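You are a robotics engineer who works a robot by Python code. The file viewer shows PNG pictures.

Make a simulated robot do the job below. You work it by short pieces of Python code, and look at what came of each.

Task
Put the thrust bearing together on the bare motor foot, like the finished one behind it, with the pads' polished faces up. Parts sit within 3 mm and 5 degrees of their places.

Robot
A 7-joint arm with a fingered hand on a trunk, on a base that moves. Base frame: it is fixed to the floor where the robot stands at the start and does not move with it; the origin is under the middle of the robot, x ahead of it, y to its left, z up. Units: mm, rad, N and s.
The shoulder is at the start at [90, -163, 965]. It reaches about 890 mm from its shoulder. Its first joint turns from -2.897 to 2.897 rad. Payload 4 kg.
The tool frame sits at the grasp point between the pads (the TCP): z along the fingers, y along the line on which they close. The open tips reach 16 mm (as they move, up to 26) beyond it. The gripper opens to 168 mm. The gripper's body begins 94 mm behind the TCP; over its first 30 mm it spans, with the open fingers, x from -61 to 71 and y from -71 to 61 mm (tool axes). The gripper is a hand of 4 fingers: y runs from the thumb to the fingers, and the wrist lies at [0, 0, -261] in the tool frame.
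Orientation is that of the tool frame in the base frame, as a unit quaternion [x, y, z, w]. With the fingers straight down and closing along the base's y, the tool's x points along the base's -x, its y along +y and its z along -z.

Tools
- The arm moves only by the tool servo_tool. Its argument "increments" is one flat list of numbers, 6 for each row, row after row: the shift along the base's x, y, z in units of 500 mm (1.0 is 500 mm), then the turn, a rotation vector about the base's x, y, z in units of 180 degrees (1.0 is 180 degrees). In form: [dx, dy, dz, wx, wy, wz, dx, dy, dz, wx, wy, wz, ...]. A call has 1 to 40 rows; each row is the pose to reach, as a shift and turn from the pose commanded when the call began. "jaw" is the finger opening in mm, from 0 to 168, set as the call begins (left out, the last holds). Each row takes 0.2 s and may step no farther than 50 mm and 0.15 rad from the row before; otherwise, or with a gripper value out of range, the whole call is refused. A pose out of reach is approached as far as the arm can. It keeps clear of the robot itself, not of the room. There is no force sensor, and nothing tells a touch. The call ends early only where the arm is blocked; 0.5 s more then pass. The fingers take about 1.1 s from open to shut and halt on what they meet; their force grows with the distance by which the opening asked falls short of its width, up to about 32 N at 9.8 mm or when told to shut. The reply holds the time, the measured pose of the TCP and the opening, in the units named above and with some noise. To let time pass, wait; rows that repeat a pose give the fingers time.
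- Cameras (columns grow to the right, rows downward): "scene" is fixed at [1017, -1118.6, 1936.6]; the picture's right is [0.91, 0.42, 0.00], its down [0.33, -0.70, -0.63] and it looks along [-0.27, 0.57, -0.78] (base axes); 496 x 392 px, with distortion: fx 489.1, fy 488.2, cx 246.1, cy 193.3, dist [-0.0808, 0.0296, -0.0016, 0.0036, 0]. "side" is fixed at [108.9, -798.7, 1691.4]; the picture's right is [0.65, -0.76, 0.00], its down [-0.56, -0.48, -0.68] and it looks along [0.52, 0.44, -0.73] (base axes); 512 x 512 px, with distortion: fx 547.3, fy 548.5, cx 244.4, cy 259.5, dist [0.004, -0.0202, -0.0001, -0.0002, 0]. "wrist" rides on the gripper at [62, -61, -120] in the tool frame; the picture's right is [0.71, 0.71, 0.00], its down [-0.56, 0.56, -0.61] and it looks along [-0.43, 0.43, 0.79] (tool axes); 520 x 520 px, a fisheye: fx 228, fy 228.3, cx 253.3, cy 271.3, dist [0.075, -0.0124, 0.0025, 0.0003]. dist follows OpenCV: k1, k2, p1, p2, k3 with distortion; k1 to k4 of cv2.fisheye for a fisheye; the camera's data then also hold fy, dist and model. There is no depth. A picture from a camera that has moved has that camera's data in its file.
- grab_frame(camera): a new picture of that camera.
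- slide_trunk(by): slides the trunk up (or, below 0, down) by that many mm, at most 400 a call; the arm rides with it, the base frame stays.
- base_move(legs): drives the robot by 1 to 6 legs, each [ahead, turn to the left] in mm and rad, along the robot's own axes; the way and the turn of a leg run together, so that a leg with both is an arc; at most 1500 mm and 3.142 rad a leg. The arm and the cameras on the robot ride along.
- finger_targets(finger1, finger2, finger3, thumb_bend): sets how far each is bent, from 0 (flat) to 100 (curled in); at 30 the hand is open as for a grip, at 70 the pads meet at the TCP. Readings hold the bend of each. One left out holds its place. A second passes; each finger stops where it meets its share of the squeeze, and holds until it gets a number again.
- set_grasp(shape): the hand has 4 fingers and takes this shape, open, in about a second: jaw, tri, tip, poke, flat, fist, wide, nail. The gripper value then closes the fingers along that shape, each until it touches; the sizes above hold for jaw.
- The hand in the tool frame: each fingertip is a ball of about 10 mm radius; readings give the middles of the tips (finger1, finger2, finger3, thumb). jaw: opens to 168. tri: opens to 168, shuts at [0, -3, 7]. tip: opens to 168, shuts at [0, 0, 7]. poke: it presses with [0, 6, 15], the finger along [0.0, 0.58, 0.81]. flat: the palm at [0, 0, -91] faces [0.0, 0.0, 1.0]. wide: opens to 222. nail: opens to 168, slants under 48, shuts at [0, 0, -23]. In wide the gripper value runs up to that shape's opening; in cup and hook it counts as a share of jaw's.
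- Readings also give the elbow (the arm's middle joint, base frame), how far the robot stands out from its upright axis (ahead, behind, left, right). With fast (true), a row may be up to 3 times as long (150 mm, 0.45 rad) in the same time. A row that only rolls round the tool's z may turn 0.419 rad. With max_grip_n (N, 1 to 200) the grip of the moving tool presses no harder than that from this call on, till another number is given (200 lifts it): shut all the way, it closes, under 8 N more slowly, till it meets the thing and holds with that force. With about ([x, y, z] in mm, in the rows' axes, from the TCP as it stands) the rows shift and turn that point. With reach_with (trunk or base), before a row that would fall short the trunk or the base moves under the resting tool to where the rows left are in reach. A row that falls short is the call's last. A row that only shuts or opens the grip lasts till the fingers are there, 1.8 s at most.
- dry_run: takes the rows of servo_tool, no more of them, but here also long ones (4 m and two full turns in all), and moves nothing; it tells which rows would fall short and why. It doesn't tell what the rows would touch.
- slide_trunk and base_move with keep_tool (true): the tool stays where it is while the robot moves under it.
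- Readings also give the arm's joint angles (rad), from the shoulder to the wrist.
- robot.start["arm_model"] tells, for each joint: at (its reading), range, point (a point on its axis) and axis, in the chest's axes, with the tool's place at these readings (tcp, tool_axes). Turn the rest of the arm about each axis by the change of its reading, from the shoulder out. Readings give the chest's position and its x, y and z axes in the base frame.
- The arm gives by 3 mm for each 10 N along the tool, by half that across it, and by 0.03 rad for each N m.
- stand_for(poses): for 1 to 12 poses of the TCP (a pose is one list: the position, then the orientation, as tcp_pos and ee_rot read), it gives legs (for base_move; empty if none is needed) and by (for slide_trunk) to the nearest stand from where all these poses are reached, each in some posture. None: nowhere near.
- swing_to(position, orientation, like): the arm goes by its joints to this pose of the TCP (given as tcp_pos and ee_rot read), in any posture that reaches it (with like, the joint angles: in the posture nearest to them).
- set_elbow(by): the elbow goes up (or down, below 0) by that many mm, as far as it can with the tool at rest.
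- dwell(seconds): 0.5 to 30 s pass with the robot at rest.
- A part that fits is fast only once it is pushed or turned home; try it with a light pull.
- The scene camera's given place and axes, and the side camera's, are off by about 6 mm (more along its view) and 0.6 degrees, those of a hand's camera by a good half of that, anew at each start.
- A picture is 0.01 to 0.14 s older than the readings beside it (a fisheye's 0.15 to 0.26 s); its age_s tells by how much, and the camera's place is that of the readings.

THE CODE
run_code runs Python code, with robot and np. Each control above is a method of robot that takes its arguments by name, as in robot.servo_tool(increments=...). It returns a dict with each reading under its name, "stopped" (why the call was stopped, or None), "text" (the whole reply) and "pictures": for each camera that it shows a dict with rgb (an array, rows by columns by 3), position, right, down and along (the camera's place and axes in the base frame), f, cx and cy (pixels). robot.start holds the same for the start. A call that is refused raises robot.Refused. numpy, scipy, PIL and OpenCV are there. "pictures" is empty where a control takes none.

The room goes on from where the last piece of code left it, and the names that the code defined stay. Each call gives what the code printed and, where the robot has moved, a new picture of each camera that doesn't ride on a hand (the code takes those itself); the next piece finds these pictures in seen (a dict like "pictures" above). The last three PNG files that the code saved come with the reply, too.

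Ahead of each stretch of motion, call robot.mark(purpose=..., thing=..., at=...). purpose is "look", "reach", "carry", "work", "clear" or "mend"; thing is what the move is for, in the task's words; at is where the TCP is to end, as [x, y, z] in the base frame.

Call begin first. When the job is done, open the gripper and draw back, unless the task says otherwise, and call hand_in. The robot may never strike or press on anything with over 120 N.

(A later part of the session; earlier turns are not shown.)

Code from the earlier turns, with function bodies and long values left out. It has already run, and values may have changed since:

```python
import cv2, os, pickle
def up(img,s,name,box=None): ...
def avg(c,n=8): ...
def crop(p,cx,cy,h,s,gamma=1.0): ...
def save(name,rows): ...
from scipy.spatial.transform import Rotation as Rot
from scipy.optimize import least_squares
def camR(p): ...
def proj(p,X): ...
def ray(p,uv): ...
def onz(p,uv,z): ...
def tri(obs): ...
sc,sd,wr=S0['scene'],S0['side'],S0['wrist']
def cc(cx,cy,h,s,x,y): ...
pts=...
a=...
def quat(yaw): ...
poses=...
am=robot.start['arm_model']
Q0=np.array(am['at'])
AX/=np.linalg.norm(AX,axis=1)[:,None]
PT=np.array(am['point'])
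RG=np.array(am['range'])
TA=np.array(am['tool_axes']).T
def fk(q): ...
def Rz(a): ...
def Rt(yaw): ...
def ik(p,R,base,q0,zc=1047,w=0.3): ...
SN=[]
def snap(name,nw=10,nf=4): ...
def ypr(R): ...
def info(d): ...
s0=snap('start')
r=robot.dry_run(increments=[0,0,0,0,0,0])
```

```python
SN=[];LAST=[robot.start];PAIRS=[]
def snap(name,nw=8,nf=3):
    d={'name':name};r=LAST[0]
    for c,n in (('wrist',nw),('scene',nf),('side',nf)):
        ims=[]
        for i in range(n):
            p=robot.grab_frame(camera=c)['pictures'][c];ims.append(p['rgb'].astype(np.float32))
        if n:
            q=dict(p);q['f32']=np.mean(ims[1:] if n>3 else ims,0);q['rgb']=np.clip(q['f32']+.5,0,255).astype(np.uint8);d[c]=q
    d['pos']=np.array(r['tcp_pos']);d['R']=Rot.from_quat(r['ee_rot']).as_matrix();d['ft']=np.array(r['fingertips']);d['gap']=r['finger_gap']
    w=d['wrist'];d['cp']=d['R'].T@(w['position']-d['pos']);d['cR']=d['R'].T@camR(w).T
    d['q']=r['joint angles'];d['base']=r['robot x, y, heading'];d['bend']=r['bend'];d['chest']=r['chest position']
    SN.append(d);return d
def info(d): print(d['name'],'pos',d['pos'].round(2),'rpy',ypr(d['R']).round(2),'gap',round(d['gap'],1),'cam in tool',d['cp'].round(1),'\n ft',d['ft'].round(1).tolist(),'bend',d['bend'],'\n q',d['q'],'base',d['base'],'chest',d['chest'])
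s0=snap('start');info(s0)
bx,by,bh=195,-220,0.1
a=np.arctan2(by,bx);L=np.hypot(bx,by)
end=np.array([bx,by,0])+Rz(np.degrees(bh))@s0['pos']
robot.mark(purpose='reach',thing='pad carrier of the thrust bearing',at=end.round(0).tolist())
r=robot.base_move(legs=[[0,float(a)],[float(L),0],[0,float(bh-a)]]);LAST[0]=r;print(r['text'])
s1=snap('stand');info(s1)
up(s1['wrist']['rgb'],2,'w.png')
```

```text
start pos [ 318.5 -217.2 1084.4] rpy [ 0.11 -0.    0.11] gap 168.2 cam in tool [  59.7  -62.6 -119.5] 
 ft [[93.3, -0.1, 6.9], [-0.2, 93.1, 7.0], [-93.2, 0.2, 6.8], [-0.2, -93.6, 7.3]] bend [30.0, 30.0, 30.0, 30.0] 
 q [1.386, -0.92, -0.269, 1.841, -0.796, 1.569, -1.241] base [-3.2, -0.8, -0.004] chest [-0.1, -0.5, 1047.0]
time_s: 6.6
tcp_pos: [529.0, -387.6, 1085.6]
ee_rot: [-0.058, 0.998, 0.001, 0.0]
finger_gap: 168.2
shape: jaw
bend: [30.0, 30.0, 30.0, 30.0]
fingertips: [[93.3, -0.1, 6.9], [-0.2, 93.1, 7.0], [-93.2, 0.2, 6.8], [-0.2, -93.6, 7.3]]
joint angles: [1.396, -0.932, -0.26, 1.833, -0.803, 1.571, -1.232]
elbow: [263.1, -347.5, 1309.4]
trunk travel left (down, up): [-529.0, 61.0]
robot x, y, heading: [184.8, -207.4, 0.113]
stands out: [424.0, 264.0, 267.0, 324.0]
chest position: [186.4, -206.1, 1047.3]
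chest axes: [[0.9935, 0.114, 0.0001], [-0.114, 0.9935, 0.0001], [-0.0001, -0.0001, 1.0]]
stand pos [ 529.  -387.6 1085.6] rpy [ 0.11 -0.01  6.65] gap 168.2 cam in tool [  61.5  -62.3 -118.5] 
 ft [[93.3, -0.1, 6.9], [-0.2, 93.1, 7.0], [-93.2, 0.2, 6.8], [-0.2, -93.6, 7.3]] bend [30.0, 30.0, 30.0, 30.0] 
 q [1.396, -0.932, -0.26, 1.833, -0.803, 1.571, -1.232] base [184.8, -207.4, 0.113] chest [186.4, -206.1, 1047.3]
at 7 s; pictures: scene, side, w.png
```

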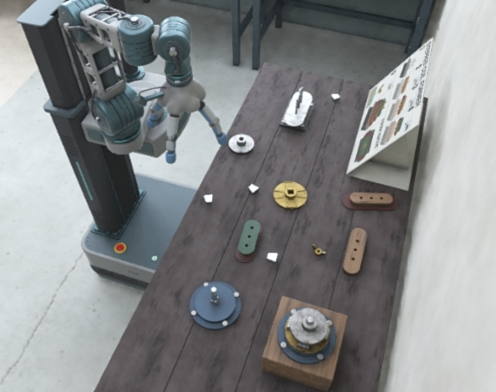

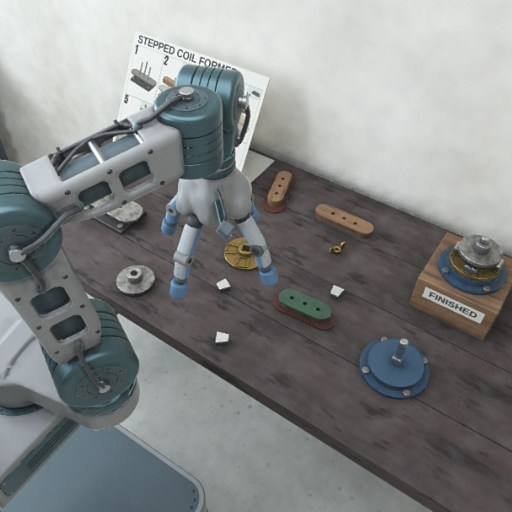

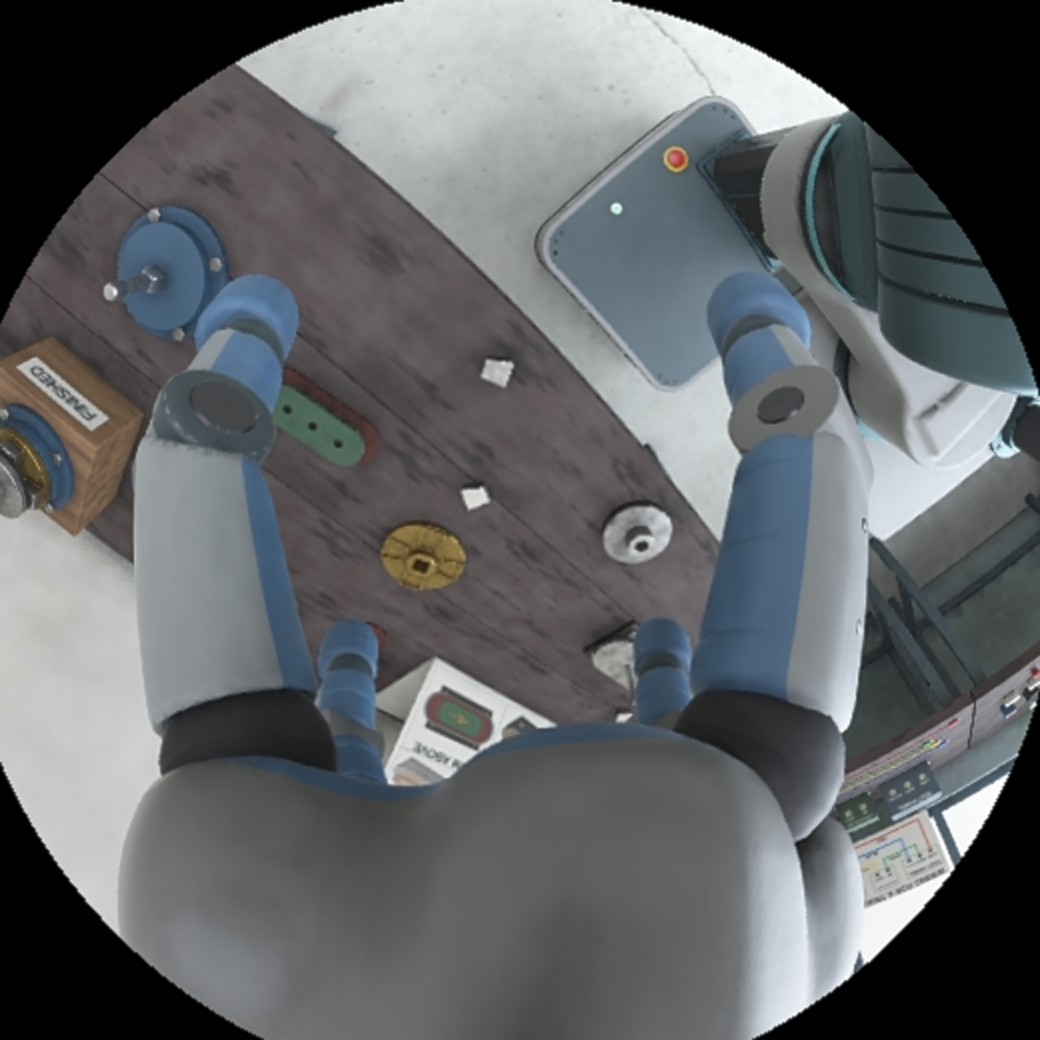

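```python
w=s1['wrist']
save('a.png',[[crop(w,84,137,40,8),crop(w,212,278,26.667,12)],[crop(w,318,267,20,16),np.vstack([np.hstack([crop(w,248,186,10,16),crop(w,237,248,10,16)]),np.hstack([crop(w,156,213,20,8),crop(w,20,228,40,4)])])]])
save('b.png',[[crop(s1['side'],220,240,70,6),crop(s1['scene'],190,130,52.5,8)]])
save('c.png',[[crop(s0['side'],70,270,52.5,8),crop(s0['scene'],152,72,42,10)]])
```

```text
at 7 s; pictures: a.png, b.png, c.png
```

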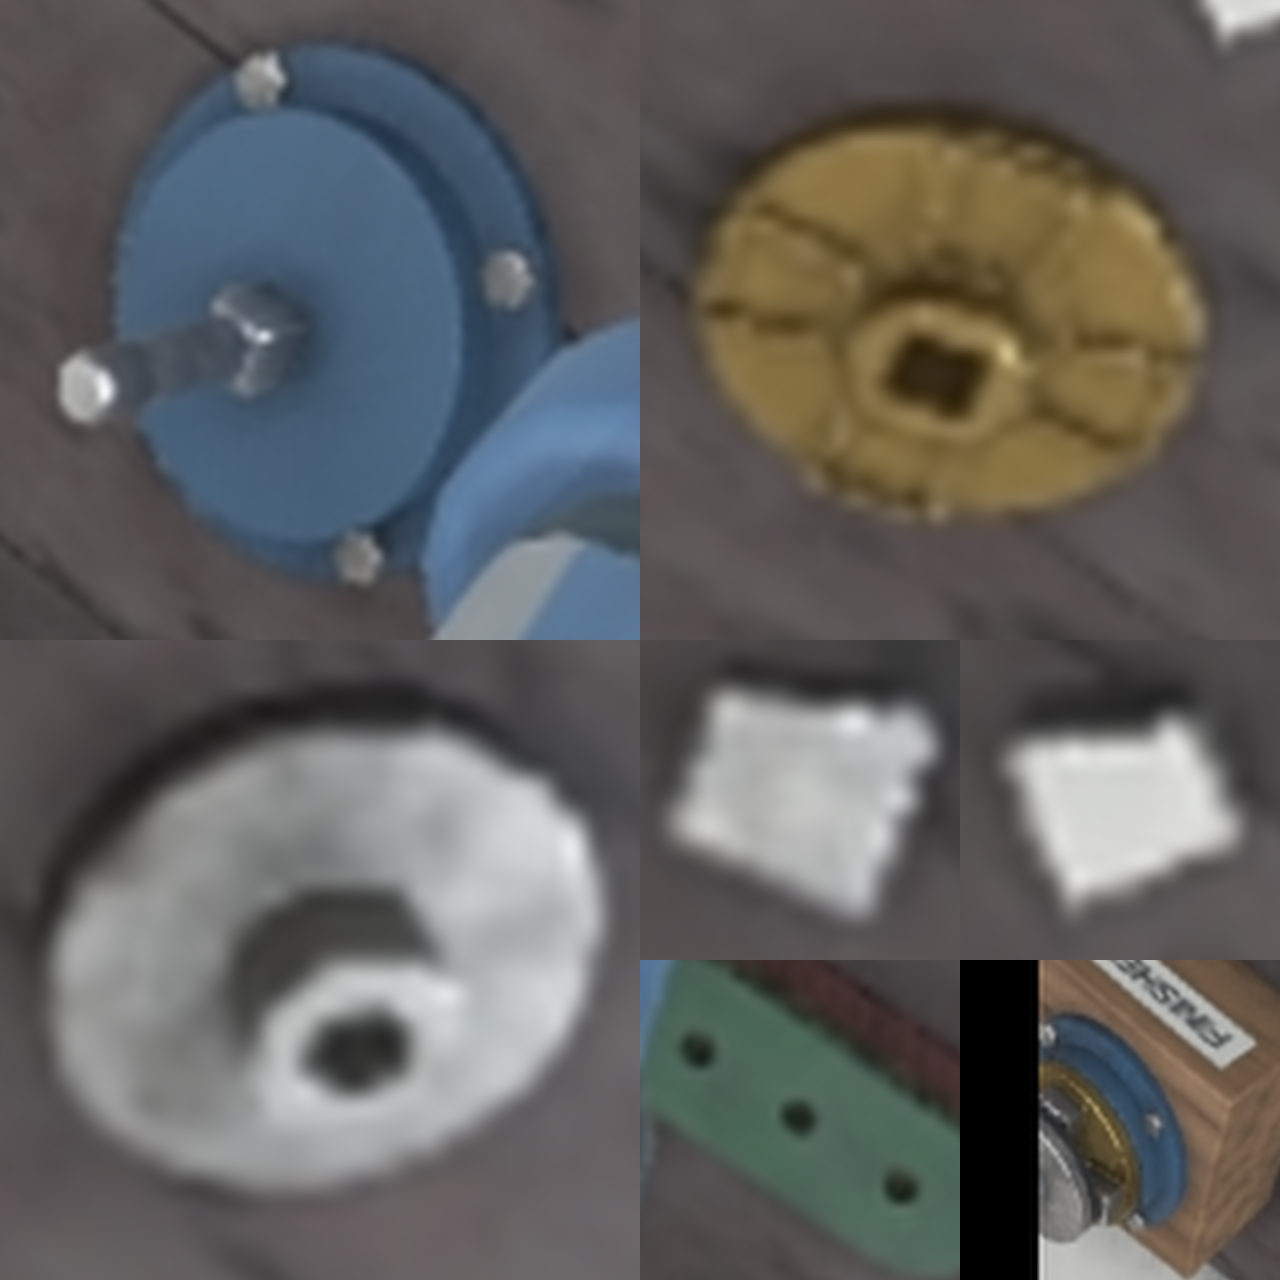

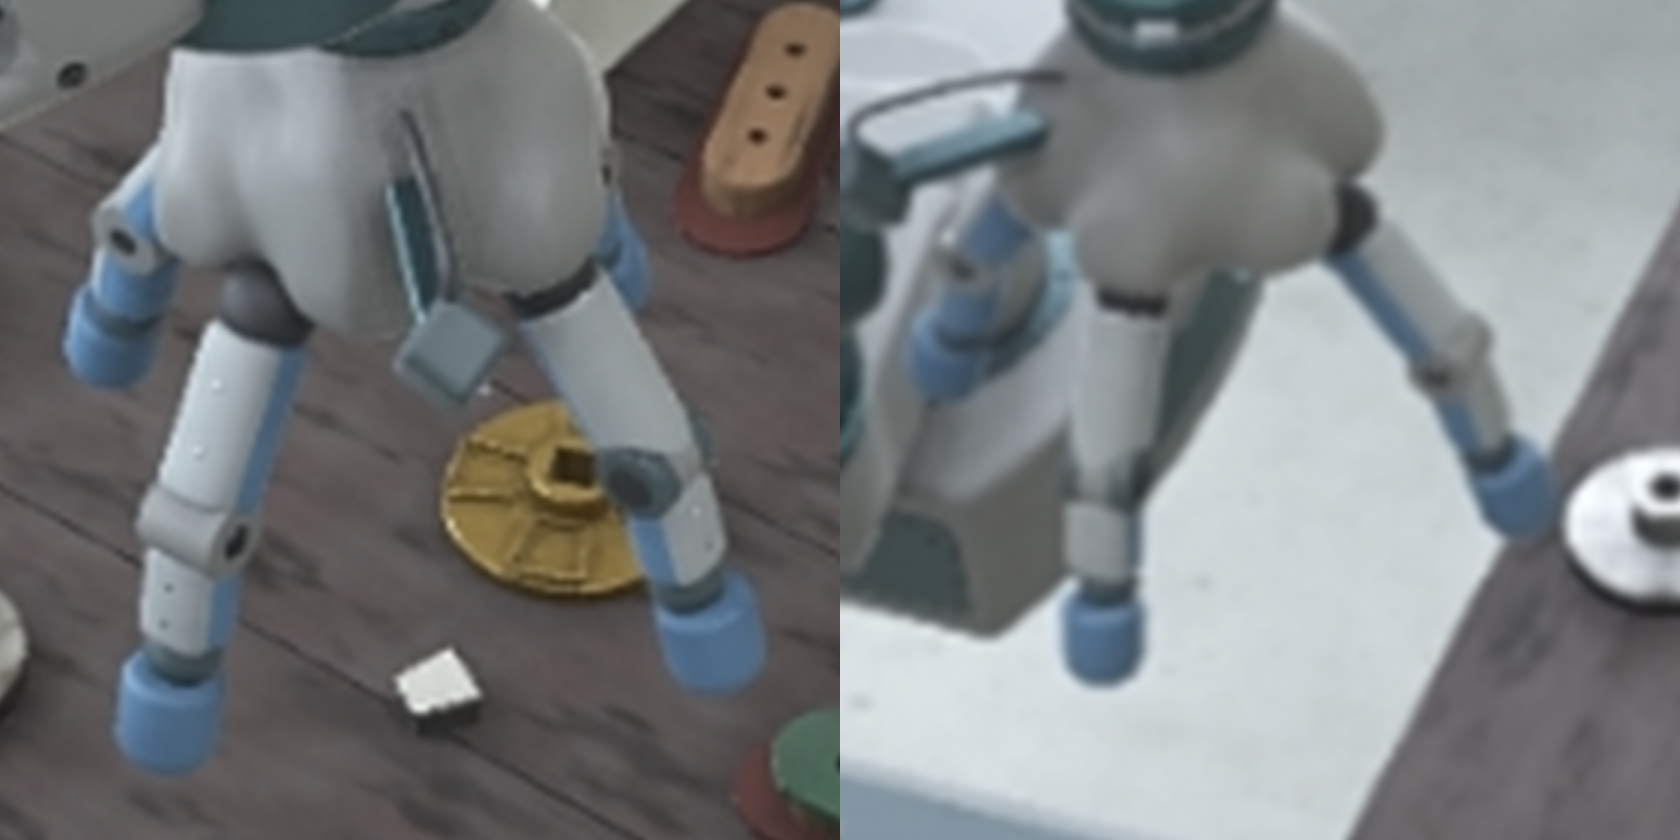

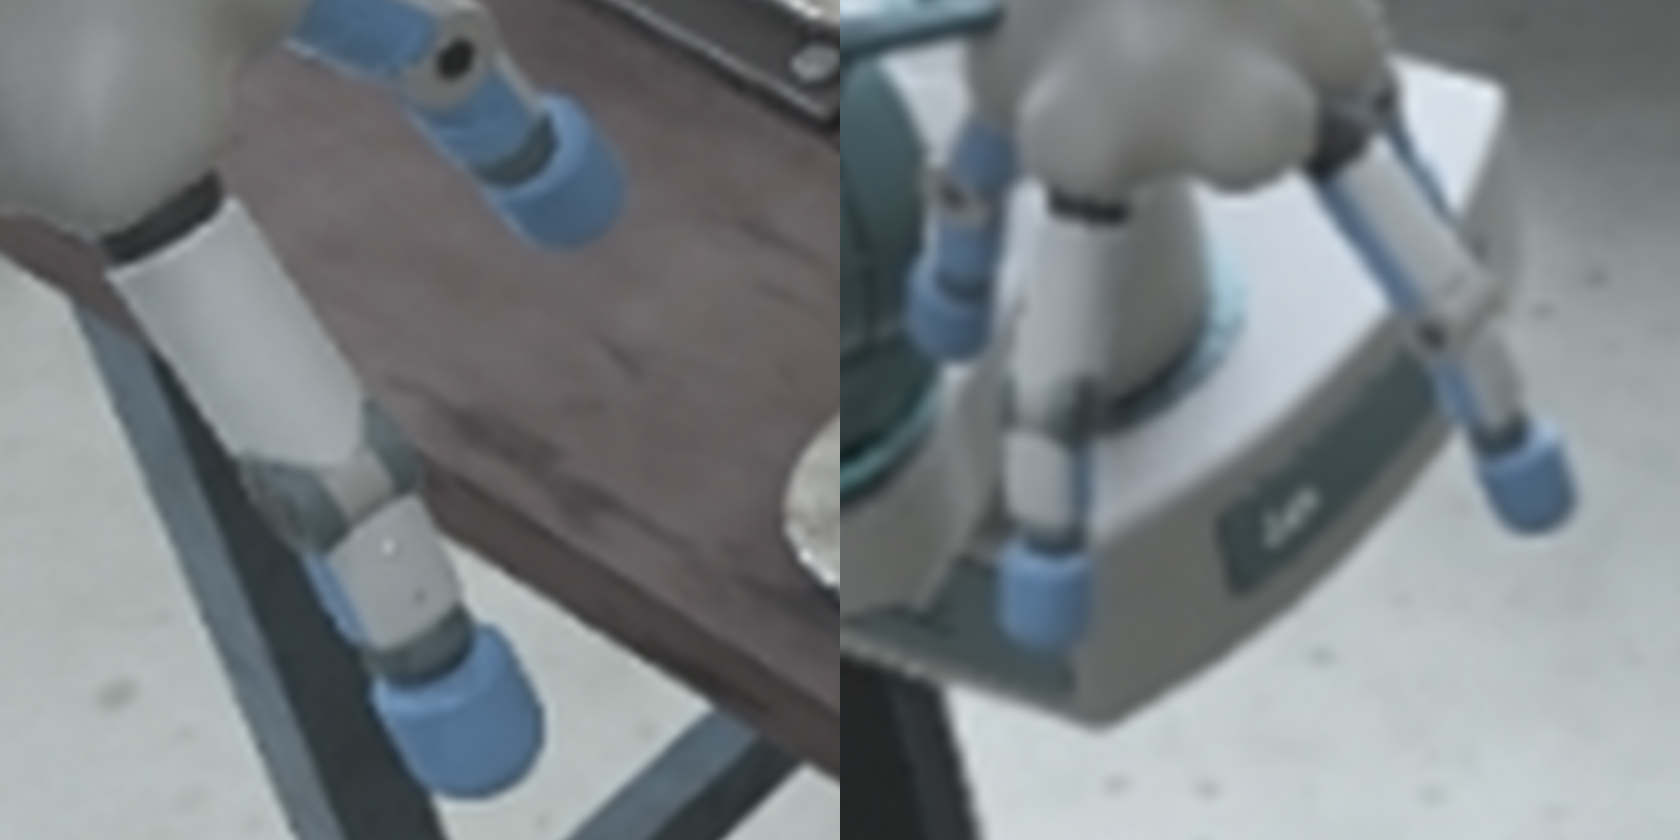

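```python
CP0=np.array([62.,-61,-120]);CR0=s1['cR'].copy()
print(s0['cR'].round(4),s1['cR'].round(4))
OBS=[] # (snap, cam, point name, uv, sigma px)
def ob(s,c,n,uv,sg=0.3): OBS.append((s,c,n,np.array(uv,float),sg))
for k,(a,b) in pts.items():
    sg=0.5 if k=='runhole' else 0.3
    ob(s0,'scene',k,a,sg);ob(s0,'side',k,b,sg)
ob(s1,'wrist','shafttop',cc(84,137,40,8,86,387));ob(s1,'wrist','boltD',cc(84,137,40,8,261,80));ob(s1,'wrist','boltA',cc(84,137,40,8,508,279));ob(s1,'wrist','boltB',cc(84,137,40,8,357,558))
ob(s1,'wrist','carhole',cc(212,278,26.667,12,936-640,376));ob(s1,'wrist','runhole',cc(318,267,20,16,357,1051-640))
ob(s1,'wrist','pad1',cc(248,186,10,16,803-640,795-640));ob(s1,'wrist','pad2',cc(237,248,10,16,1125-960,805-640))
ob(s0,'wrist','runhole',(211.9,276.3),0.5)
for n,a,b,c in [('g1',(698-640,1050-960),(713,538),(306,701)),('g2',(798-640,1117-960),(674,520),(317,666)),('g3',(901-640,1187-960),(635,502),(328,630))]:
    ob(s1,'wrist',n,cc(156,213,20,8,*a));ob(s0,'side',n,(80+(b[0]+.5)/3-.5,130+(b[1]+.5)/3-.5));ob(s0,'scene',n,(170+(c[0]+.5)/4-.5,70+(c[1]+.5)/4-.5))
for i,uv in [(1,(110,340)),(0,(168,718)),(3,(712,636))]: ob(s1,'side',('ft',i),cc(220,240,70,6,*uv),0.7)
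for i,uv in [(0,(110,355)),(3,(263,638)),(2,(672,490))]: ob(s1,'scene',('ft',i),cc(190,130,52.5,8,*uv),0.7)
for i,uv in [(3,(460,715)),(2,(560,175))]: ob(s0,'side',('ft',i),cc(70,270,52.5,8,*uv),0.7)
for i,uv in [(0,(108,310)),(3,(205,597)),(2,(687,478))]: ob(s0,'scene',('ft',i),cc(152,72,42,10,*uv),0.7)
for i,uv in [(3,(248,324)),(0,(758,320)),(2,(348,648)),(1,(662,648))]: ob(s1,'wrist',('ft',i),np.array(uv)/2-.25,1.5)
def toolpose(s):
    w=s['wrist'];R=camR(w).T@CR0.T;return w['position']-R@CP0,R
CAL={'scene':np.zeros(6),'side':np.zeros(6),'wrist':np.zeros(6)}
def cam(s,c,cal=None,ds=None):
    cal=CAL if cal is None else cal;x=cal[c];p=dict(s[c])
    if c=='wrist':
        t,R=tpose(s,ds);Rc=R@Rot.from_rotvec(np.radians(x[3:])).as_matrix()@CR0;p['position']=t+R@(CP0+x[:3])
    else:
        Rc=Rot.from_rotvec(np.radians(x[3:])).as_matrix()@camR(s[c]).T;p['position']=s[c]['position']+x[:3]
    p['right'],p['down'],p['along']=Rc.T;return p
def tpose(s,ds=None):
    t,R=toolpose(s);ds=s.get('ds',np.zeros(6)) if ds is None else ds
    return t+ds[:3],Rot.from_rotvec(np.radians(ds[3:])).as_matrix()@R
PTS={}
def BA(verbose=True):
    names=sorted({o[2] for o in OBS if isinstance(o[2],str)});sn=[s for s in SN if any(o[0] is s for o in OBS)]
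    for n in names:
        if n not in PTS: PTS[n]=tri([(cam(o[0],o[1]),o[3]) for o in OBS if o[2]==n])[0]
    x0=np.r_[CAL['scene'],CAL['side'],CAL['wrist'],np.concatenate([s.get('ds',np.zeros(6)) for s in sn]),np.concatenate([PTS[n] for n in names])]
    def un(x): return {'scene':x[:6],'side':x[6:12],'wrist':x[12:18]},x[18:18+6*len(sn)].reshape(-1,6),dict(zip(names,x[18+6*len(sn):].reshape(-1,3)))
    def f(x):
        cal,ds,Pp=un(x);res=[]
        for j,s in enumerate(sn):
            t,R=tpose(s,ds[j])
            for c in cal:
                oo=[o for o in OBS if o[0] is s and o[1]==c]
                if not oo: continue
                X=[Pp[o[2]] if isinstance(o[2],str) else t+R@s['ft'][o[2][1]] for o in oo]
                res.append(((proj(cam(s,c,cal,ds[j]),X)-[o[3] for o in oo])/np.array([o[4] for o in oo])[:,None]).ravel())
        res+= [cal['scene']/[6,6,6,.6,.6,.6],cal['side']/[6,6,6,.6,.6,.6],cal['wrist']/[3,3,3,.35,.35,.35],(ds/[.5,.5,.5,.06,.06,.06]).ravel()]
        zb=np.array([Pp['bolt'+k][2] for k in 'ABCD']);zp=np.array([Pp['pad'+k][2] for k in '1234'])
        res+=[(zb-zb.mean())/.1,(zp-zp.mean())/.1]
        return np.concatenate(res)
    so=least_squares(f,x0,loss='soft_l1',f_scale=2);cal,ds,Pp=un(so.x);CAL.update(cal);PTS.update(Pp)
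    for j,s in enumerate(sn): s['ds']=ds[j]
    sd_=np.sqrt(np.diag(np.linalg.inv(so.jac.T@so.jac)))
    if verbose:
        print('rms',np.sqrt(np.mean(so.fun**2)),'max',np.abs(so.fun).max());print({k:v.round(2) for k,v in CAL.items()},'wrist sd',sd_[12:18].round(2))
        for n,e in zip(names,sd_[18+6*len(sn):].reshape(-1,3)): print(n,PTS[n].round(1),e.round(1))
BA()
for s in SN: print(toolpose(s)[0].round(1),s['pos'],s['ds'].round(2))
```

```text
[[ 7.050e-01 -5.595e-01 -4.358e-01]
 [ 7.093e-01  5.565e-01  4.328e-01]
 [ 4.000e-04 -6.142e-01  7.891e-01]] [[ 7.066e-01 -5.578e-01 -4.354e-01]
 [ 7.076e-01  5.573e-01  4.344e-01]
 [ 3.000e-04 -6.150e-01  7.885e-01]]
rms 0.6052227157032175 max 3.2414633976777547
{'scene': array([ 1.55,  5.47, -4.81, -1.01, -0.84, -0.65]), 'side': array([ 5.03,  0.69, -7.24, -0.01, -0.17, -0.03]), 'wrist': array([-1.98,  2.94,  9.72, -0.24, -0.07,  0.15])} wrist sd [0.85 0.83 0.94 0.19 0.2  0.16]
boltA [ 683.  -614.8  784.1] [1.5 1.5 2. ]
boltB [ 766.8 -606.6  784.1] [1.7 1.6 2. ]
boltC [ 775.1 -691.3  784.1] [1.8 1.7 2. ]
boltD [ 691.  -698.3  784.1] [1.6 1.6 2. ]
carhole [ 773.6 -242.8  793.3] [1.7 1.9 2.3]
fintop [ 970.3 -668.7  950.4] [2.1 1.9 2.2]
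g1 [ 732.8 -469.2  798.2] [1.5 1.4 2.1]
g2 [ 727.8 -440.1  798. ] [1.5 1.4 2.1]
g3 [ 722.6 -410.1  798.2] [1.5 1.4 2.1]
pad1 [ 560.5 -361.1  785.9] [1.1 1.3 2. ]
pad2 [ 664.  -270.8  785.9] [1.4 1.6 2. ]
pad3 [ 808.1 -466.1  785.9] [1.8 1.6 2. ]
pad4 [760.2 229.9 785.9] [2.3 3.7 2. ]
runhole [ 552.5 -115.6  804.6] [1.4 1.9 2. ]
shafttop [ 728.7 -652.5  862.2] [1.5 1.5 1.8]
[ 320.8 -219.1 1083.8] [ 318.5 -217.2 1084.4] [ 0.04 -0.09  0.07  0.01 -0.   -0.  ]
[ 529.6 -388.8 1084.1] [ 529.  -387.6 1085.6] [-0.08  0.05 -0.   -0.01  0.01 -0.01]
at 7 s; pictures: none, as the robot has not moved
```

```python
def circ(c,r,n=48,R=None):
    a=np.linspace(0,2*np.pi,n+1);P_=np.c_[r*np.cos(a),r*np.sin(a),0*a]
    return np.asarray(c)+(P_ if R is None else P_@R.T)
def ball(p,c,r):
    v=c-p['position'];D=np.linalg.norm(v);v/=D;e1=np.cross(v,[0,0.3,1]);e1/=np.linalg.norm(e1);e2=np.cross(v,e1)
    return circ(c-v*r*r/D,r*np.sqrt(1-r*r/D/D),R=np.c_[e1,e2,v])
def ov(p,cx,cy,h,s,curves,gamma=1.0,cols=None):
    im=crop(p,cx,cy,h,s,gamma).copy()
    for i,cv_ in enumerate(curves):
        uv=(proj(p,cv_)-[cx-h,cy-h])*s;col=(255,0,0) if cols is None else cols[i]
        if len(uv)==1: cv2.circle(im,tuple(int(v) for v in uv[0]),2,col,-1)
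        else: cv2.polylines(im,[np.round(uv*16).astype(np.int32)],False,col,1,cv2.LINE_AA,4)
    return im
Z={k:np.zeros(6) for k in CAL}
rows=[]
for cal in (Z,CAL):
    p=cam(s1,'wrist',cal);t,R=tpose(s1);B=[ball(p,t+R@f,10) for f in s1['ft']]
    rows.append([ov(p,x,y,40,5,B) for x,y in [(124,165),(379,163),(174,328),(331,328)]])
save('a.png',rows)
```

```text
at 7 s; pictures: a.png
```

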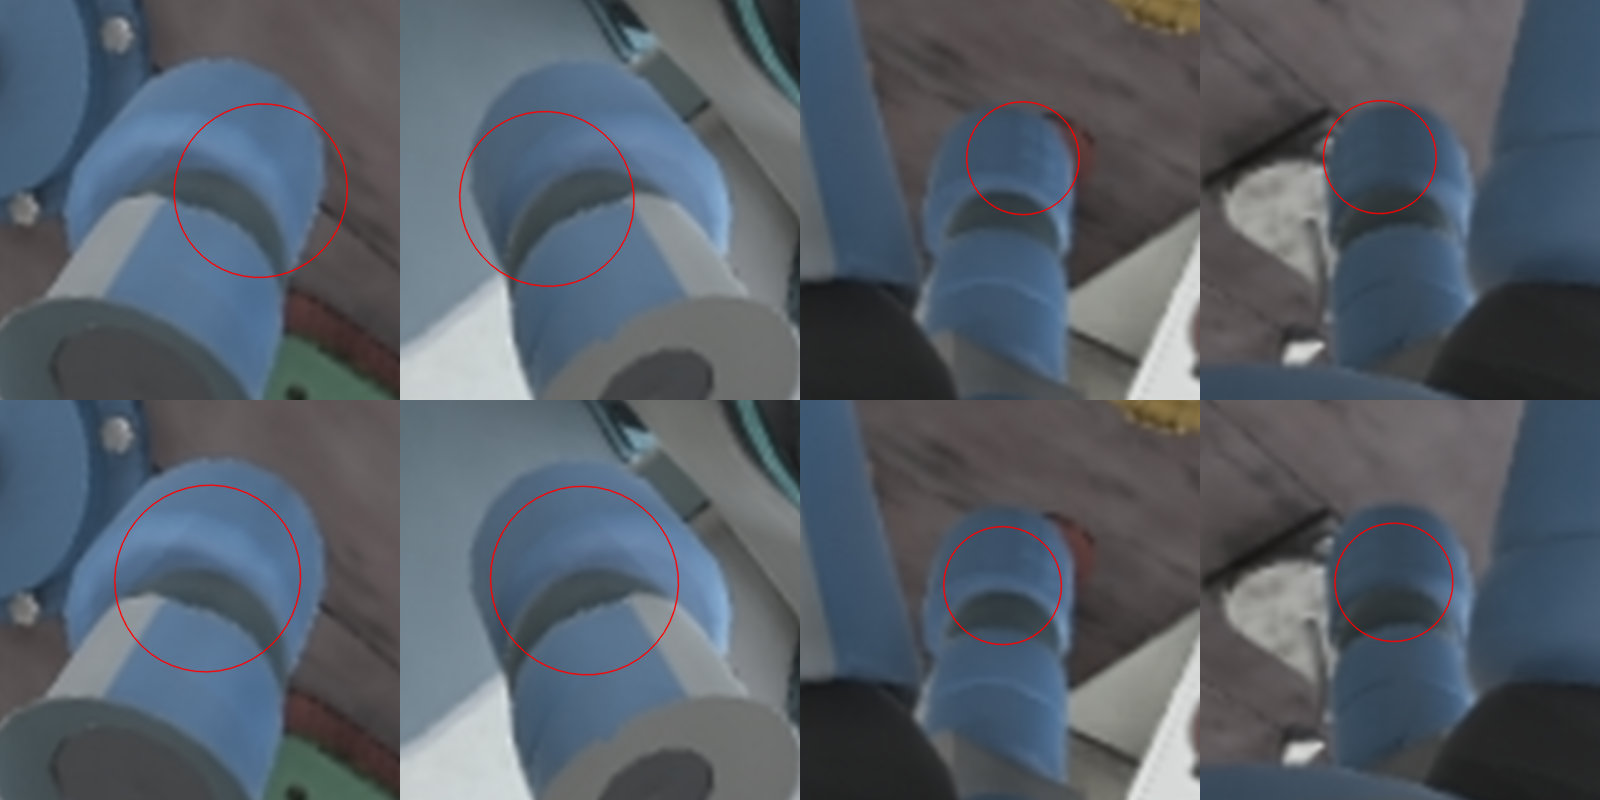

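```python
VIS=np.array([0.,-8.])
def vtip(s,i,vis=None):
    vis=VIS if vis is None else vis;f=s['ft'][i].copy();u=np.array([[1,0,0],[0,1,0],[-1,0,0],[0,-1,0]][i],float)
    return f+u*vis[0]+[0,0,vis[1]]
def BA(verbose=True):
    global VIS
    names=sorted({o[2] for o in OBS if isinstance(o[2],str)});sn=[s for s in SN if any(o[0] is s for o in OBS)]
    for n in names:
        if n not in PTS: PTS[n]=tri([(cam(o[0],o[1]),o[3]) for o in OBS if o[2]==n])[0]
    x0=np.r_[CAL['scene'],CAL['side'],CAL['wrist'],np.concatenate([s.get('ds',np.zeros(6)) for s in sn]),np.concatenate([PTS[n] for n in names]),VIS]
    def un(x): return {'scene':x[:6],'side':x[6:12],'wrist':x[12:18]},x[18:18+6*len(sn)].reshape(-1,6),dict(zip(names,x[18+6*len(sn):-2].reshape(-1,3)))
    def f(x):
        cal,ds,Pp=un(x);res=[]
        for j,s in enumerate(sn):
            t,R=tpose(s,ds[j])
            for c in cal:
                oo=[o for o in OBS if o[0] is s and o[1]==c]
                if not oo: continue
                X=[Pp[o[2]] if isinstance(o[2],str) else t+R@vtip(s,o[2][1],x[-2:]) for o in oo]
                res.append(((proj(cam(s,c,cal,ds[j]),X)-[o[3] for o in oo])/np.array([o[4] for o in oo])[:,None]).ravel())
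        res+= [cal['scene']/[6,6,6,.6,.6,.6],cal['side']/[6,6,6,.6,.6,.6],cal['wrist']/[3,3,3,.35,.35,.35],(ds/[.5,.5,.5,.06,.06,.06]).ravel(),(x[-2:]-[0,-8])/[4,8]]
        zb=np.array([Pp['bolt'+k][2] for k in 'ABCD']);zp=np.array([Pp['pad'+k][2] for k in '1234'])
        res+=[(zb-zb.mean())/.1,(zp-zp.mean())/.1]
        return np.concatenate(res)
    so=least_squares(f,x0,loss='soft_l1',f_scale=2);cal,ds,Pp=un(so.x);CAL.update(cal);PTS.update(Pp);VIS=so.x[-2:]
    for j,s in enumerate(sn): s['ds']=ds[j]
    sd_=np.sqrt(np.diag(np.linalg.inv(so.jac.T@so.jac)))
    if verbose:
        print('rms',np.sqrt(np.mean(so.fun**2)),'max',np.abs(so.fun).max());print({k:v.round(2) for k,v in CAL.items()},'wrist sd',sd_[12:18].round(2),'VIS',VIS.round(1),sd_[-2:].round(1))
        for n,e in zip(names,sd_[18+6*len(sn):-2].reshape(-1,3)): print(n,PTS[n].round(1),e.round(1))
BA()
# rectified top views
def ortho(p,c,z,h,s,gamma=1.0,yaw=0):
    n=int(2*h*s);g=(np.arange(n)+.5)/s-h
    U,V=np.meshgrid(g,g) # picture right = -y, picture up = +x
    D=np.c_[-V.ravel(),-U.ravel(),0*U.ravel()]@Rz(yaw).T
    X=D+[c[0],c[1],z];uv=proj(p,X).astype(np.float32)
    o=cv2.remap(p['f32'].astype(np.float32),uv[:,0].reshape(n,n),uv[:,1].reshape(n,n),cv2.INTER_CUBIC)
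    return (255*(np.clip(o,0,255)/255)**gamma).astype(np.uint8)
def grid(im,h,s,st=10):
    im=im.copy();o=im.copy()
    for k in np.arange(-int(h/st)*st,h+.1,st):
        v=int(round((k+h)*s));col=(255,0,0) if k==0 else (0,255,255)
        cv2.line(o,(v,0),(v,im.shape[0]),col,1);cv2.line(o,(0,v),(im.shape[1],v),col,1)
    return cv2.addWeighted(im,.75,o,.25,0)
views=[cam(s0,'scene'),cam(s0,'side'),cam(s1,'wrist')]
c=PTS['carhole'];c2=PTS['runhole']
save('a.png',[[grid(ortho(p,c,c[2],60,4.5),60,4.5) for p in views],[grid(ortho(p,c2,c2[2],60,4.5),60,4.5) for p in views]])
```

```text
rms 0.47152096951231326 max 1.4651634735767245
{'scene': array([ 1.96,  3.75,  0.71, -0.88, -0.77, -0.66]), 'side': array([ 4.45, -0.74,  0.58,  0.07, -0.22, -0.02]), 'wrist': array([-1.44,  2.1 ,  0.43, -0.33, -0.1 ,  0.13])} wrist sd [0.86 0.85 2.52 0.19 0.2  0.16] VIS [ 1.2 -8.8] [0.5 2.7]
boltA [ 682.8 -614.8  793.4] [1.5 1.6 3.4]
boltB [ 766.5 -606.7  793.4] [1.7 1.7 3.4]
boltC [ 774.8 -691.3  793.4] [1.8 1.8 3.4]
boltD [ 690.8 -698.3  793.4] [1.6 1.7 3.4]
carhole [ 773.2 -243.2  803.1] [1.7 1.9 3.7]
fintop [ 969.8 -669.   959.5] [2.1 2.  3.3]
g1 [ 732.5 -469.4  807.7] [1.5 1.5 3.5]
g2 [ 727.5 -440.3  807.6] [1.5 1.4 3.5]
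g3 [ 722.3 -410.3  807.7] [1.5 1.4 3.5]
pad1 [ 560.3 -361.4  795.7] [1.1 1.3 3.5]
pad2 [ 663.7 -271.1  795.7] [1.3 1.6 3.5]
pad3 [ 807.7 -466.4  795.7] [1.8 1.7 3.5]
pad4 [760.  230.  795.7] [2.3 3.7 3.5]
runhole [ 552.3 -115.7  814.1] [1.4 1.9 3.5]
shafttop [ 728.5 -652.7  871.4] [1.5 1.6 3.2]
at 7 s; pictures: a.png
```

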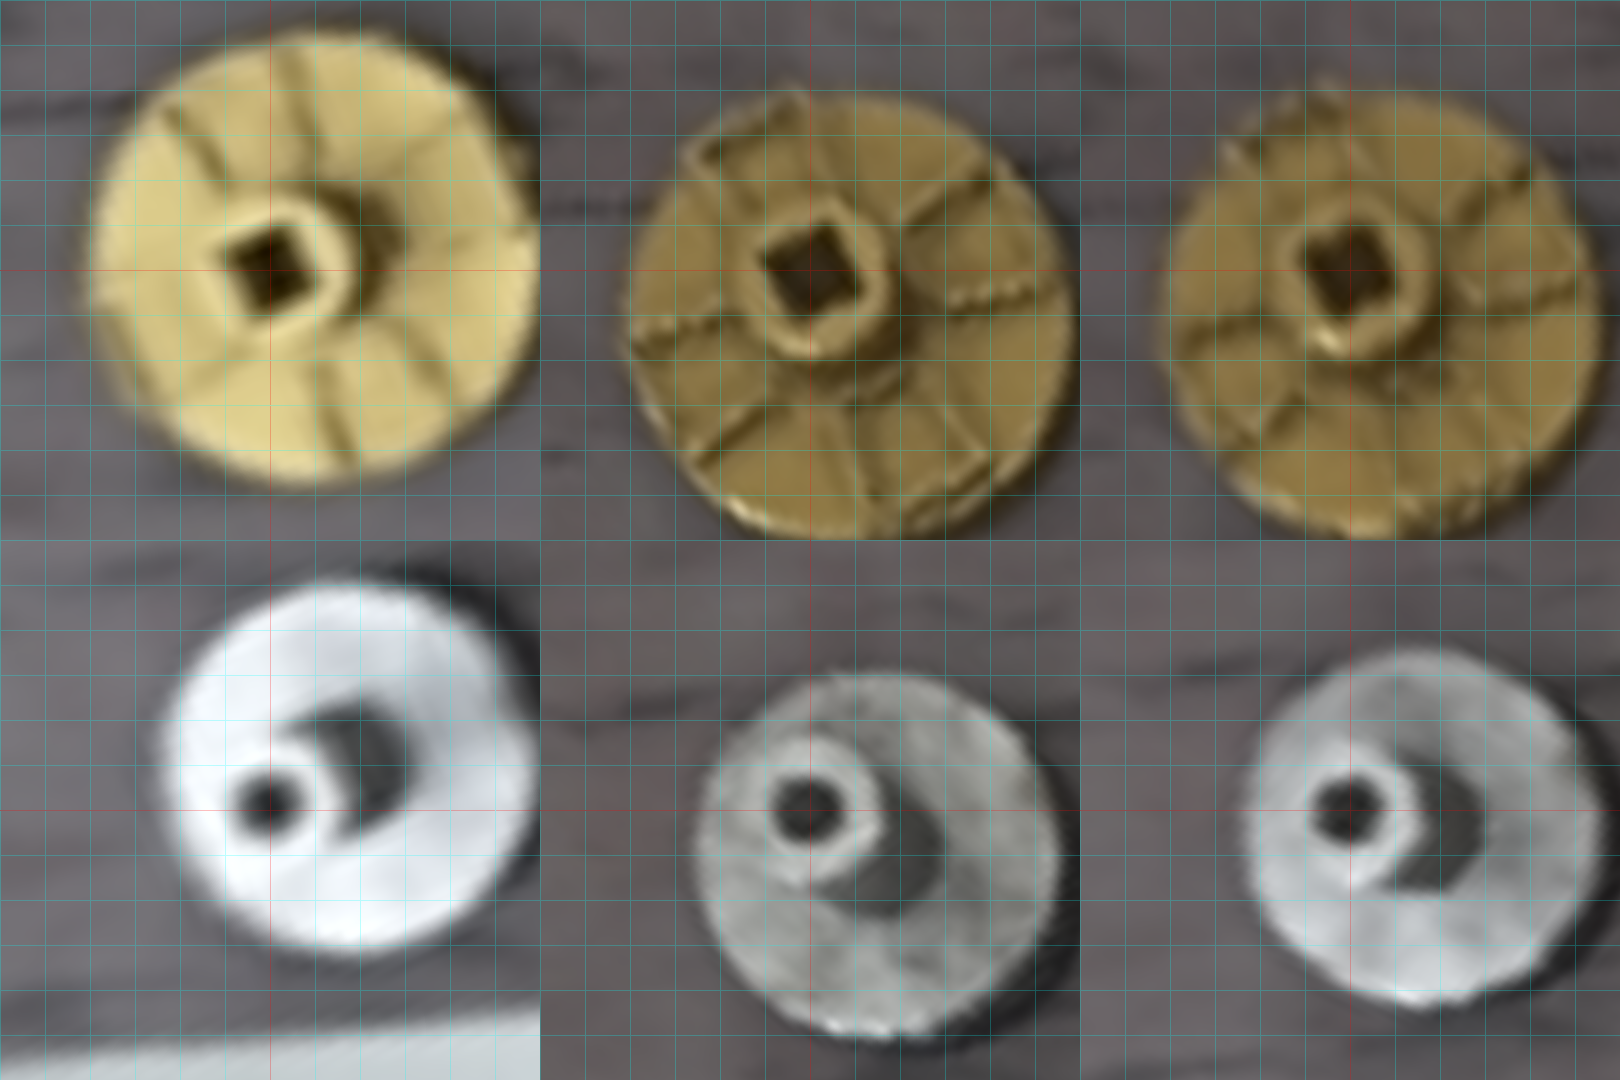

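```python
RD=[]
for i in range(4):
    r=robot.dwell(seconds=0.5);p=robot.grab_frame(camera='wrist')['pictures']['wrist'];RD.append((r,p))
    print(r['tcp_pos'],r['ee_rot'],r['joint angles'],r['chest position'],p['position'],p['along'])
c=np.mean([PTS['bolt'+k] for k in 'ABCD'],0);print(c)
B=np.array([PTS['bolt'+k] for k in 'BADC'])-c
print(np.degrees(np.arctan2(B[:,1],B[:,0]))-[45,135,-135,-45])
save('a.png',[[grid(ortho(p,c,z,70,3.8),70,3.8) for p in views] for z in (805,)]+[[grid(ortho(p,c,817,26.6,10),26.6,10,5) for p in views]])
```

```text
[528.8, -388.0, 1085.5] [-0.057, 0.998, 0.002, 0.0] [1.396, -0.932, -0.26, 1.833, -0.803, 1.569, -1.232] [186.5, -206.0, 1047.3] [ 474.7 -457.1 1203.9] [ 0.3827  0.483  -0.7876]
[528.8, -388.1, 1085.5] [-0.057, 0.998, 0.002, 0.0] [1.396, -0.932, -0.26, 1.833, -0.803, 1.569, -1.232] [186.5, -206.0, 1047.3] [ 474.7 -457.1 1204. ] [ 0.3828  0.4829 -0.7876]
[528.8, -388.0, 1085.5] [-0.057, 0.998, 0.002, 0.0] [1.396, -0.932, -0.26, 1.833, -0.803, 1.569, -1.232] [186.5, -206.0, 1047.3] [ 474.7 -457.1 1204. ] [ 0.3827  0.4829 -0.7876]
[528.8, -388.0, 1085.5] [-0.057, 0.998, 0.002, 0.0] [1.396, -0.932, -0.26, 1.833, -0.803, 1.569, -1.232] [186.5, -206.0, 1047.3] [ 474.8 -457.  1204. ] [ 0.3827  0.483  -0.7876]
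[ 728.71159249 -652.77115862  793.42990371]
[5.62948934 5.4162889  5.18168668 5.10049114]
at 9 s; pictures: scene, side, a.png
```

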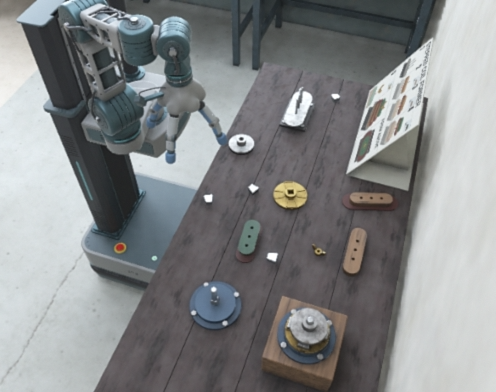

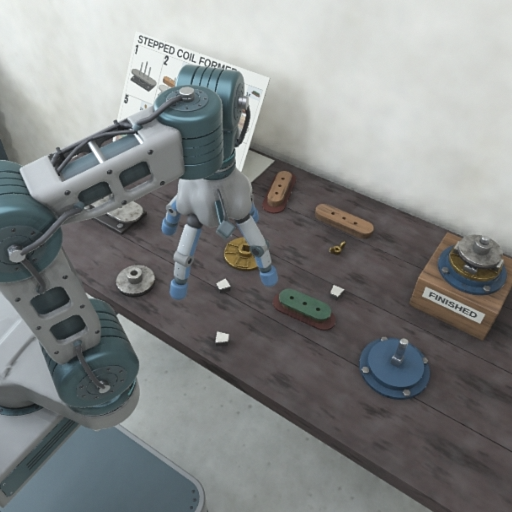

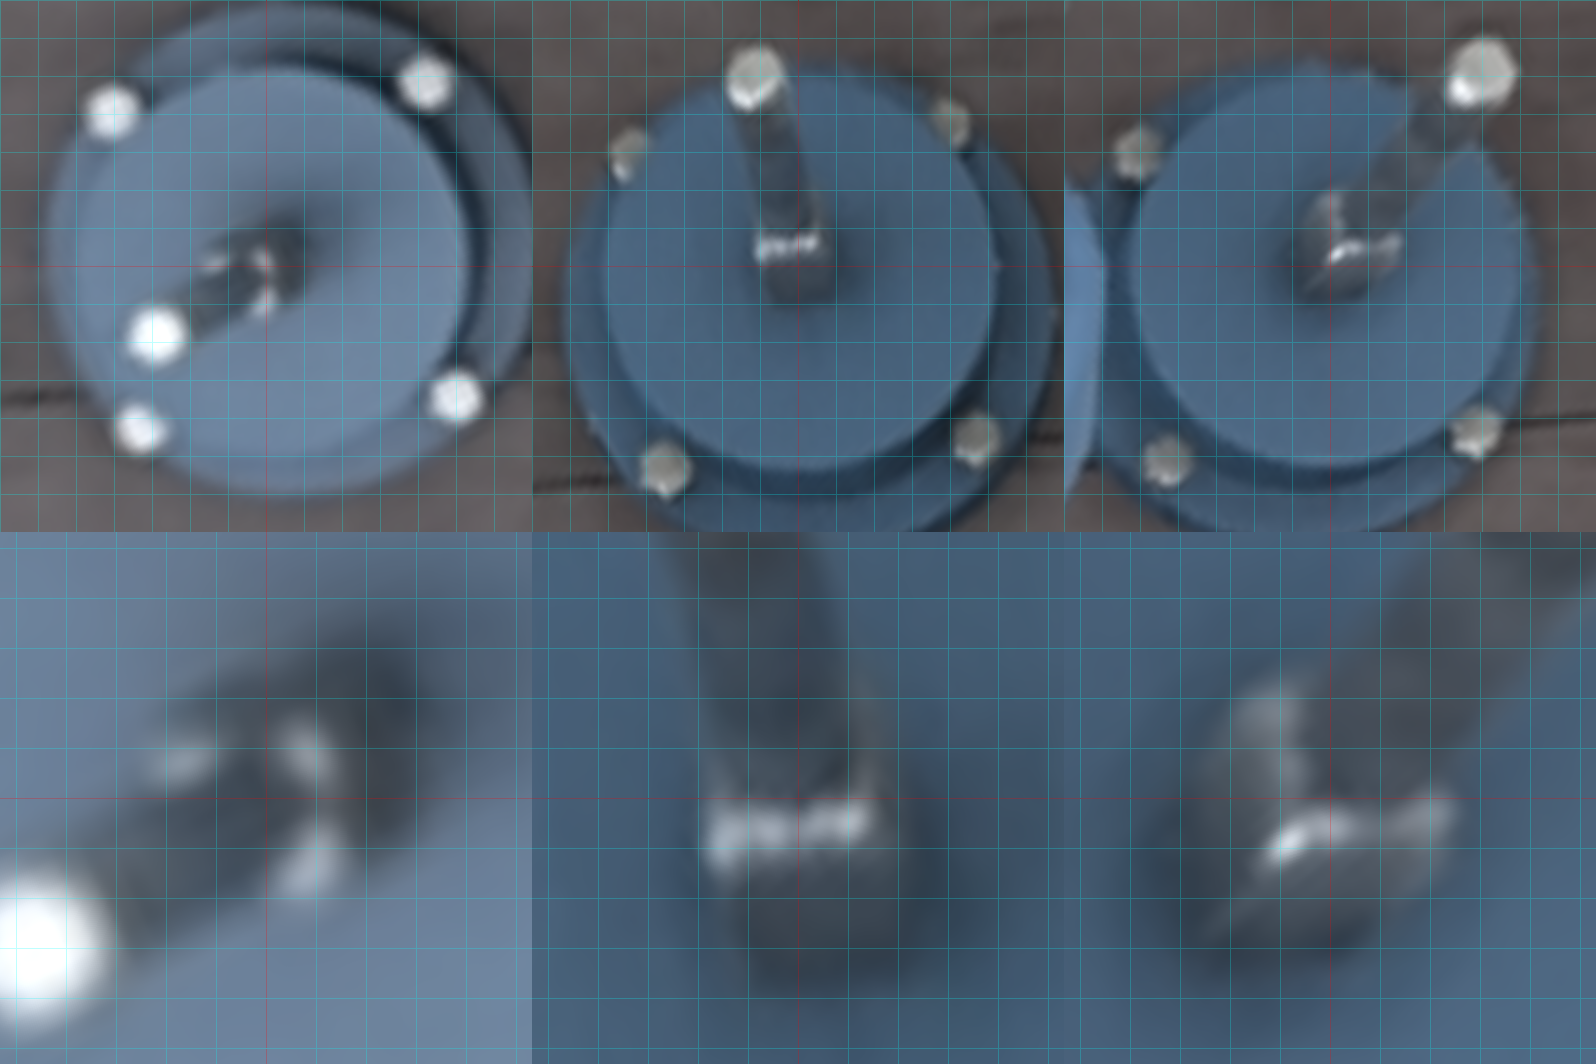

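```python
def now():
    p=robot.grab_frame(camera='wrist')['pictures']['wrist'];return toolpose({'wrist':p})
def plan(p0,R0,wps,R1,vmax=42,acc=14,blend=35,rot_span=(0,1),vend=None):
    P_=[np.array(p0,float)]+[np.array(w,float) for w in wps];pl=[P_[0]]
    for i in range(1,len(P_)-1):
        a,b,c=P_[i-1],P_[i],P_[i+1];la,lc=np.linalg.norm(b-a),np.linalg.norm(c-b)
        bl=blend[i-1] if isinstance(blend,(list,tuple)) else blend
        A=b+(a-b)/la*min(bl,la*(.5 if i>1 else .9));C=b+(c-b)/lc*min(bl,lc*(.5 if i<len(P_)-2 else .9))
        pl+=[(1-u)**2*A+2*u*(1-u)*b+u*u*C for u in np.linspace(0,1,15)]
    pl.append(P_[-1]);pl=np.array(pl);S=np.r_[0,np.cumsum(np.linalg.norm(np.diff(pl,axis=0),axis=1))];L=max(S[-1],1e-6)
    rv=Rot.from_matrix(R1@R0.T).as_rotvec()
    sg=np.linspace(0,L,400);v=np.minimum(vmax,np.minimum(np.sqrt(2*acc*(sg+.5)),np.sqrt(2*(acc if vend is None else vend)*(L-sg+.5))))
    T=np.r_[0,np.cumsum(np.diff(sg)/(.5*(v[1:]+v[:-1])))];n=max(1,int(np.ceil(T[-1])))
    while True:
        s=np.interp(np.arange(1,n+1)/n*T[-1],T,sg);u=np.clip((s/L-rot_span[0])/(rot_span[1]-rot_span[0]),0,1)
        if np.abs(np.diff(np.r_[0,u])).max()*np.linalg.norm(rv)<0.145 or n>=40: break
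        n+=1
    X=np.c_[[np.interp(s,S,pl[:,k]) for k in range(3)]].T
    return np.c_[(X-P_[0])/500,u[:,None]*rv/np.pi]
def go(wps,yaw=None,R=None,jaw=None,dry=False,grip=None,**kw):
    p0,R0=now();R1=R if R is not None else (R0 if yaw is None else Rt(yaw))
    rows=plan(p0,R0,wps,R1,**kw);inc=[float(v) for v in rows.ravel()]
    d=robot.dry_run(increments=inc)
    if dry or 'every row is in reach' not in d['text']:
        print('DRY',len(rows),d['text']);return None
    a={}
    if jaw is not None: a['jaw']=jaw
    if grip is not None: a['max_grip_n']=grip
    r=robot.servo_tool(increments=inc,**a);LAST[0]=r
    p,Rn=now();print('rows',len(rows),'stopped',r['stopped'],'t',r['time_s'],'| cam-tcp',p.round(1),ypr(Rn).round(2),'err',(p-wps[-1]).round(1),'| read',r['tcp_pos'],'gap',r['finger_gap'])
    return r
car=PTS['carhole'].copy()
robot.mark(purpose='reach',thing='pad carrier of the thrust bearing',at=[773,-243,870])
go([[car[0]-10,car[1]-6,950],[car[0],car[1],870]],yaw=-18,jaw=66,blend=90)
s2=snap('over carrier');info(s2)
up(s2['wrist']['rgb'],2,'w.png')
```

```text
rows 12 stopped None t 12.3 | cam-tcp [ 772.6 -242.3  867.6] [ -0.26   0.25 -18.05] err [-0.7  0.9 -2.4] | read [772.5, -241.2, 868.7] gap 65.2
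over carrier pos [ 772.5 -241.2  868.7] rpy [ -0.15   0.21 -18.19] gap 65.2 cam in tool [  61.4  -61.9 -119. ] 
 ft [[42.8, 0.4, 7.3], [-0.2, 42.9, 7.1], [-43.8, 0.1, 6.7], [-0.4, -42.1, 6.9]] bend [54.0, 54.0, 54.0, 55.0] 
 q [0.265, -0.113, 0.33, 1.93, 0.003, 0.883, -1.299] base [184.8, -207.3, 0.113] chest [186.7, -205.9, 1046.9]
at 12 s; pictures: scene, side, w.png
```

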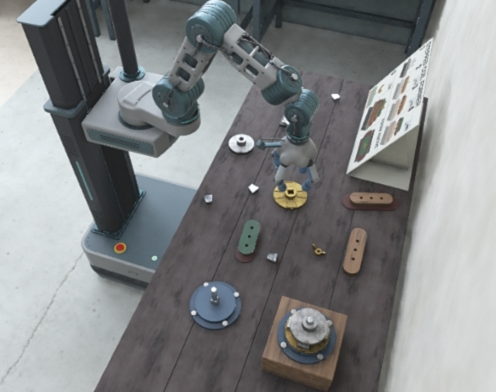

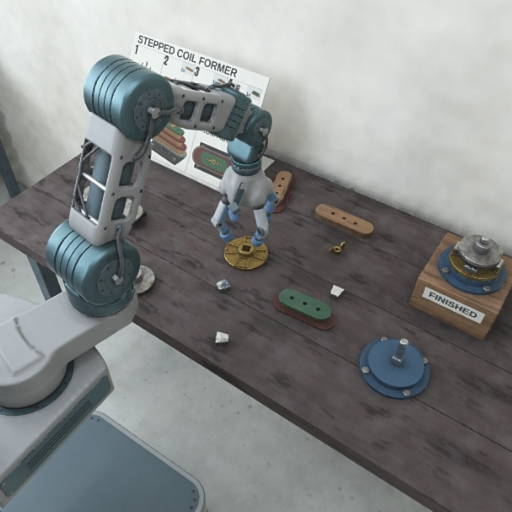

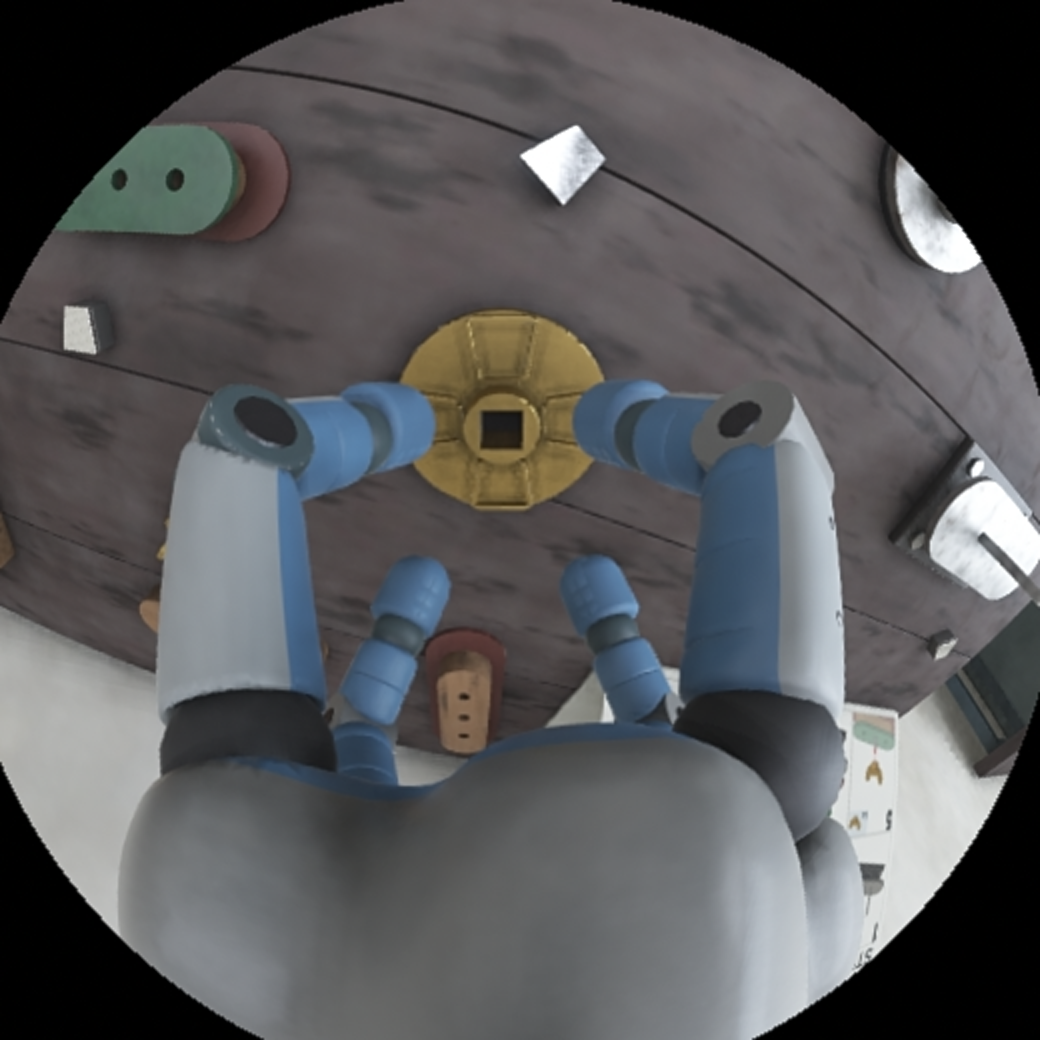

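```python
w=s2['wrist']
save('a.png',[[crop(w,251,205,56,10,0.8)]])
save('b.png',[[crop(w,281,82,26,10),crop(w,43,164,20,13,0.8),crop(w,472,322,13,20,0.8)],[crop(w,74,90,26,10),crop(w,232,350,26,10),crop(w,470,105,40,6.5)]])
```

```text
at 12 s; pictures: a.png, b.png
```

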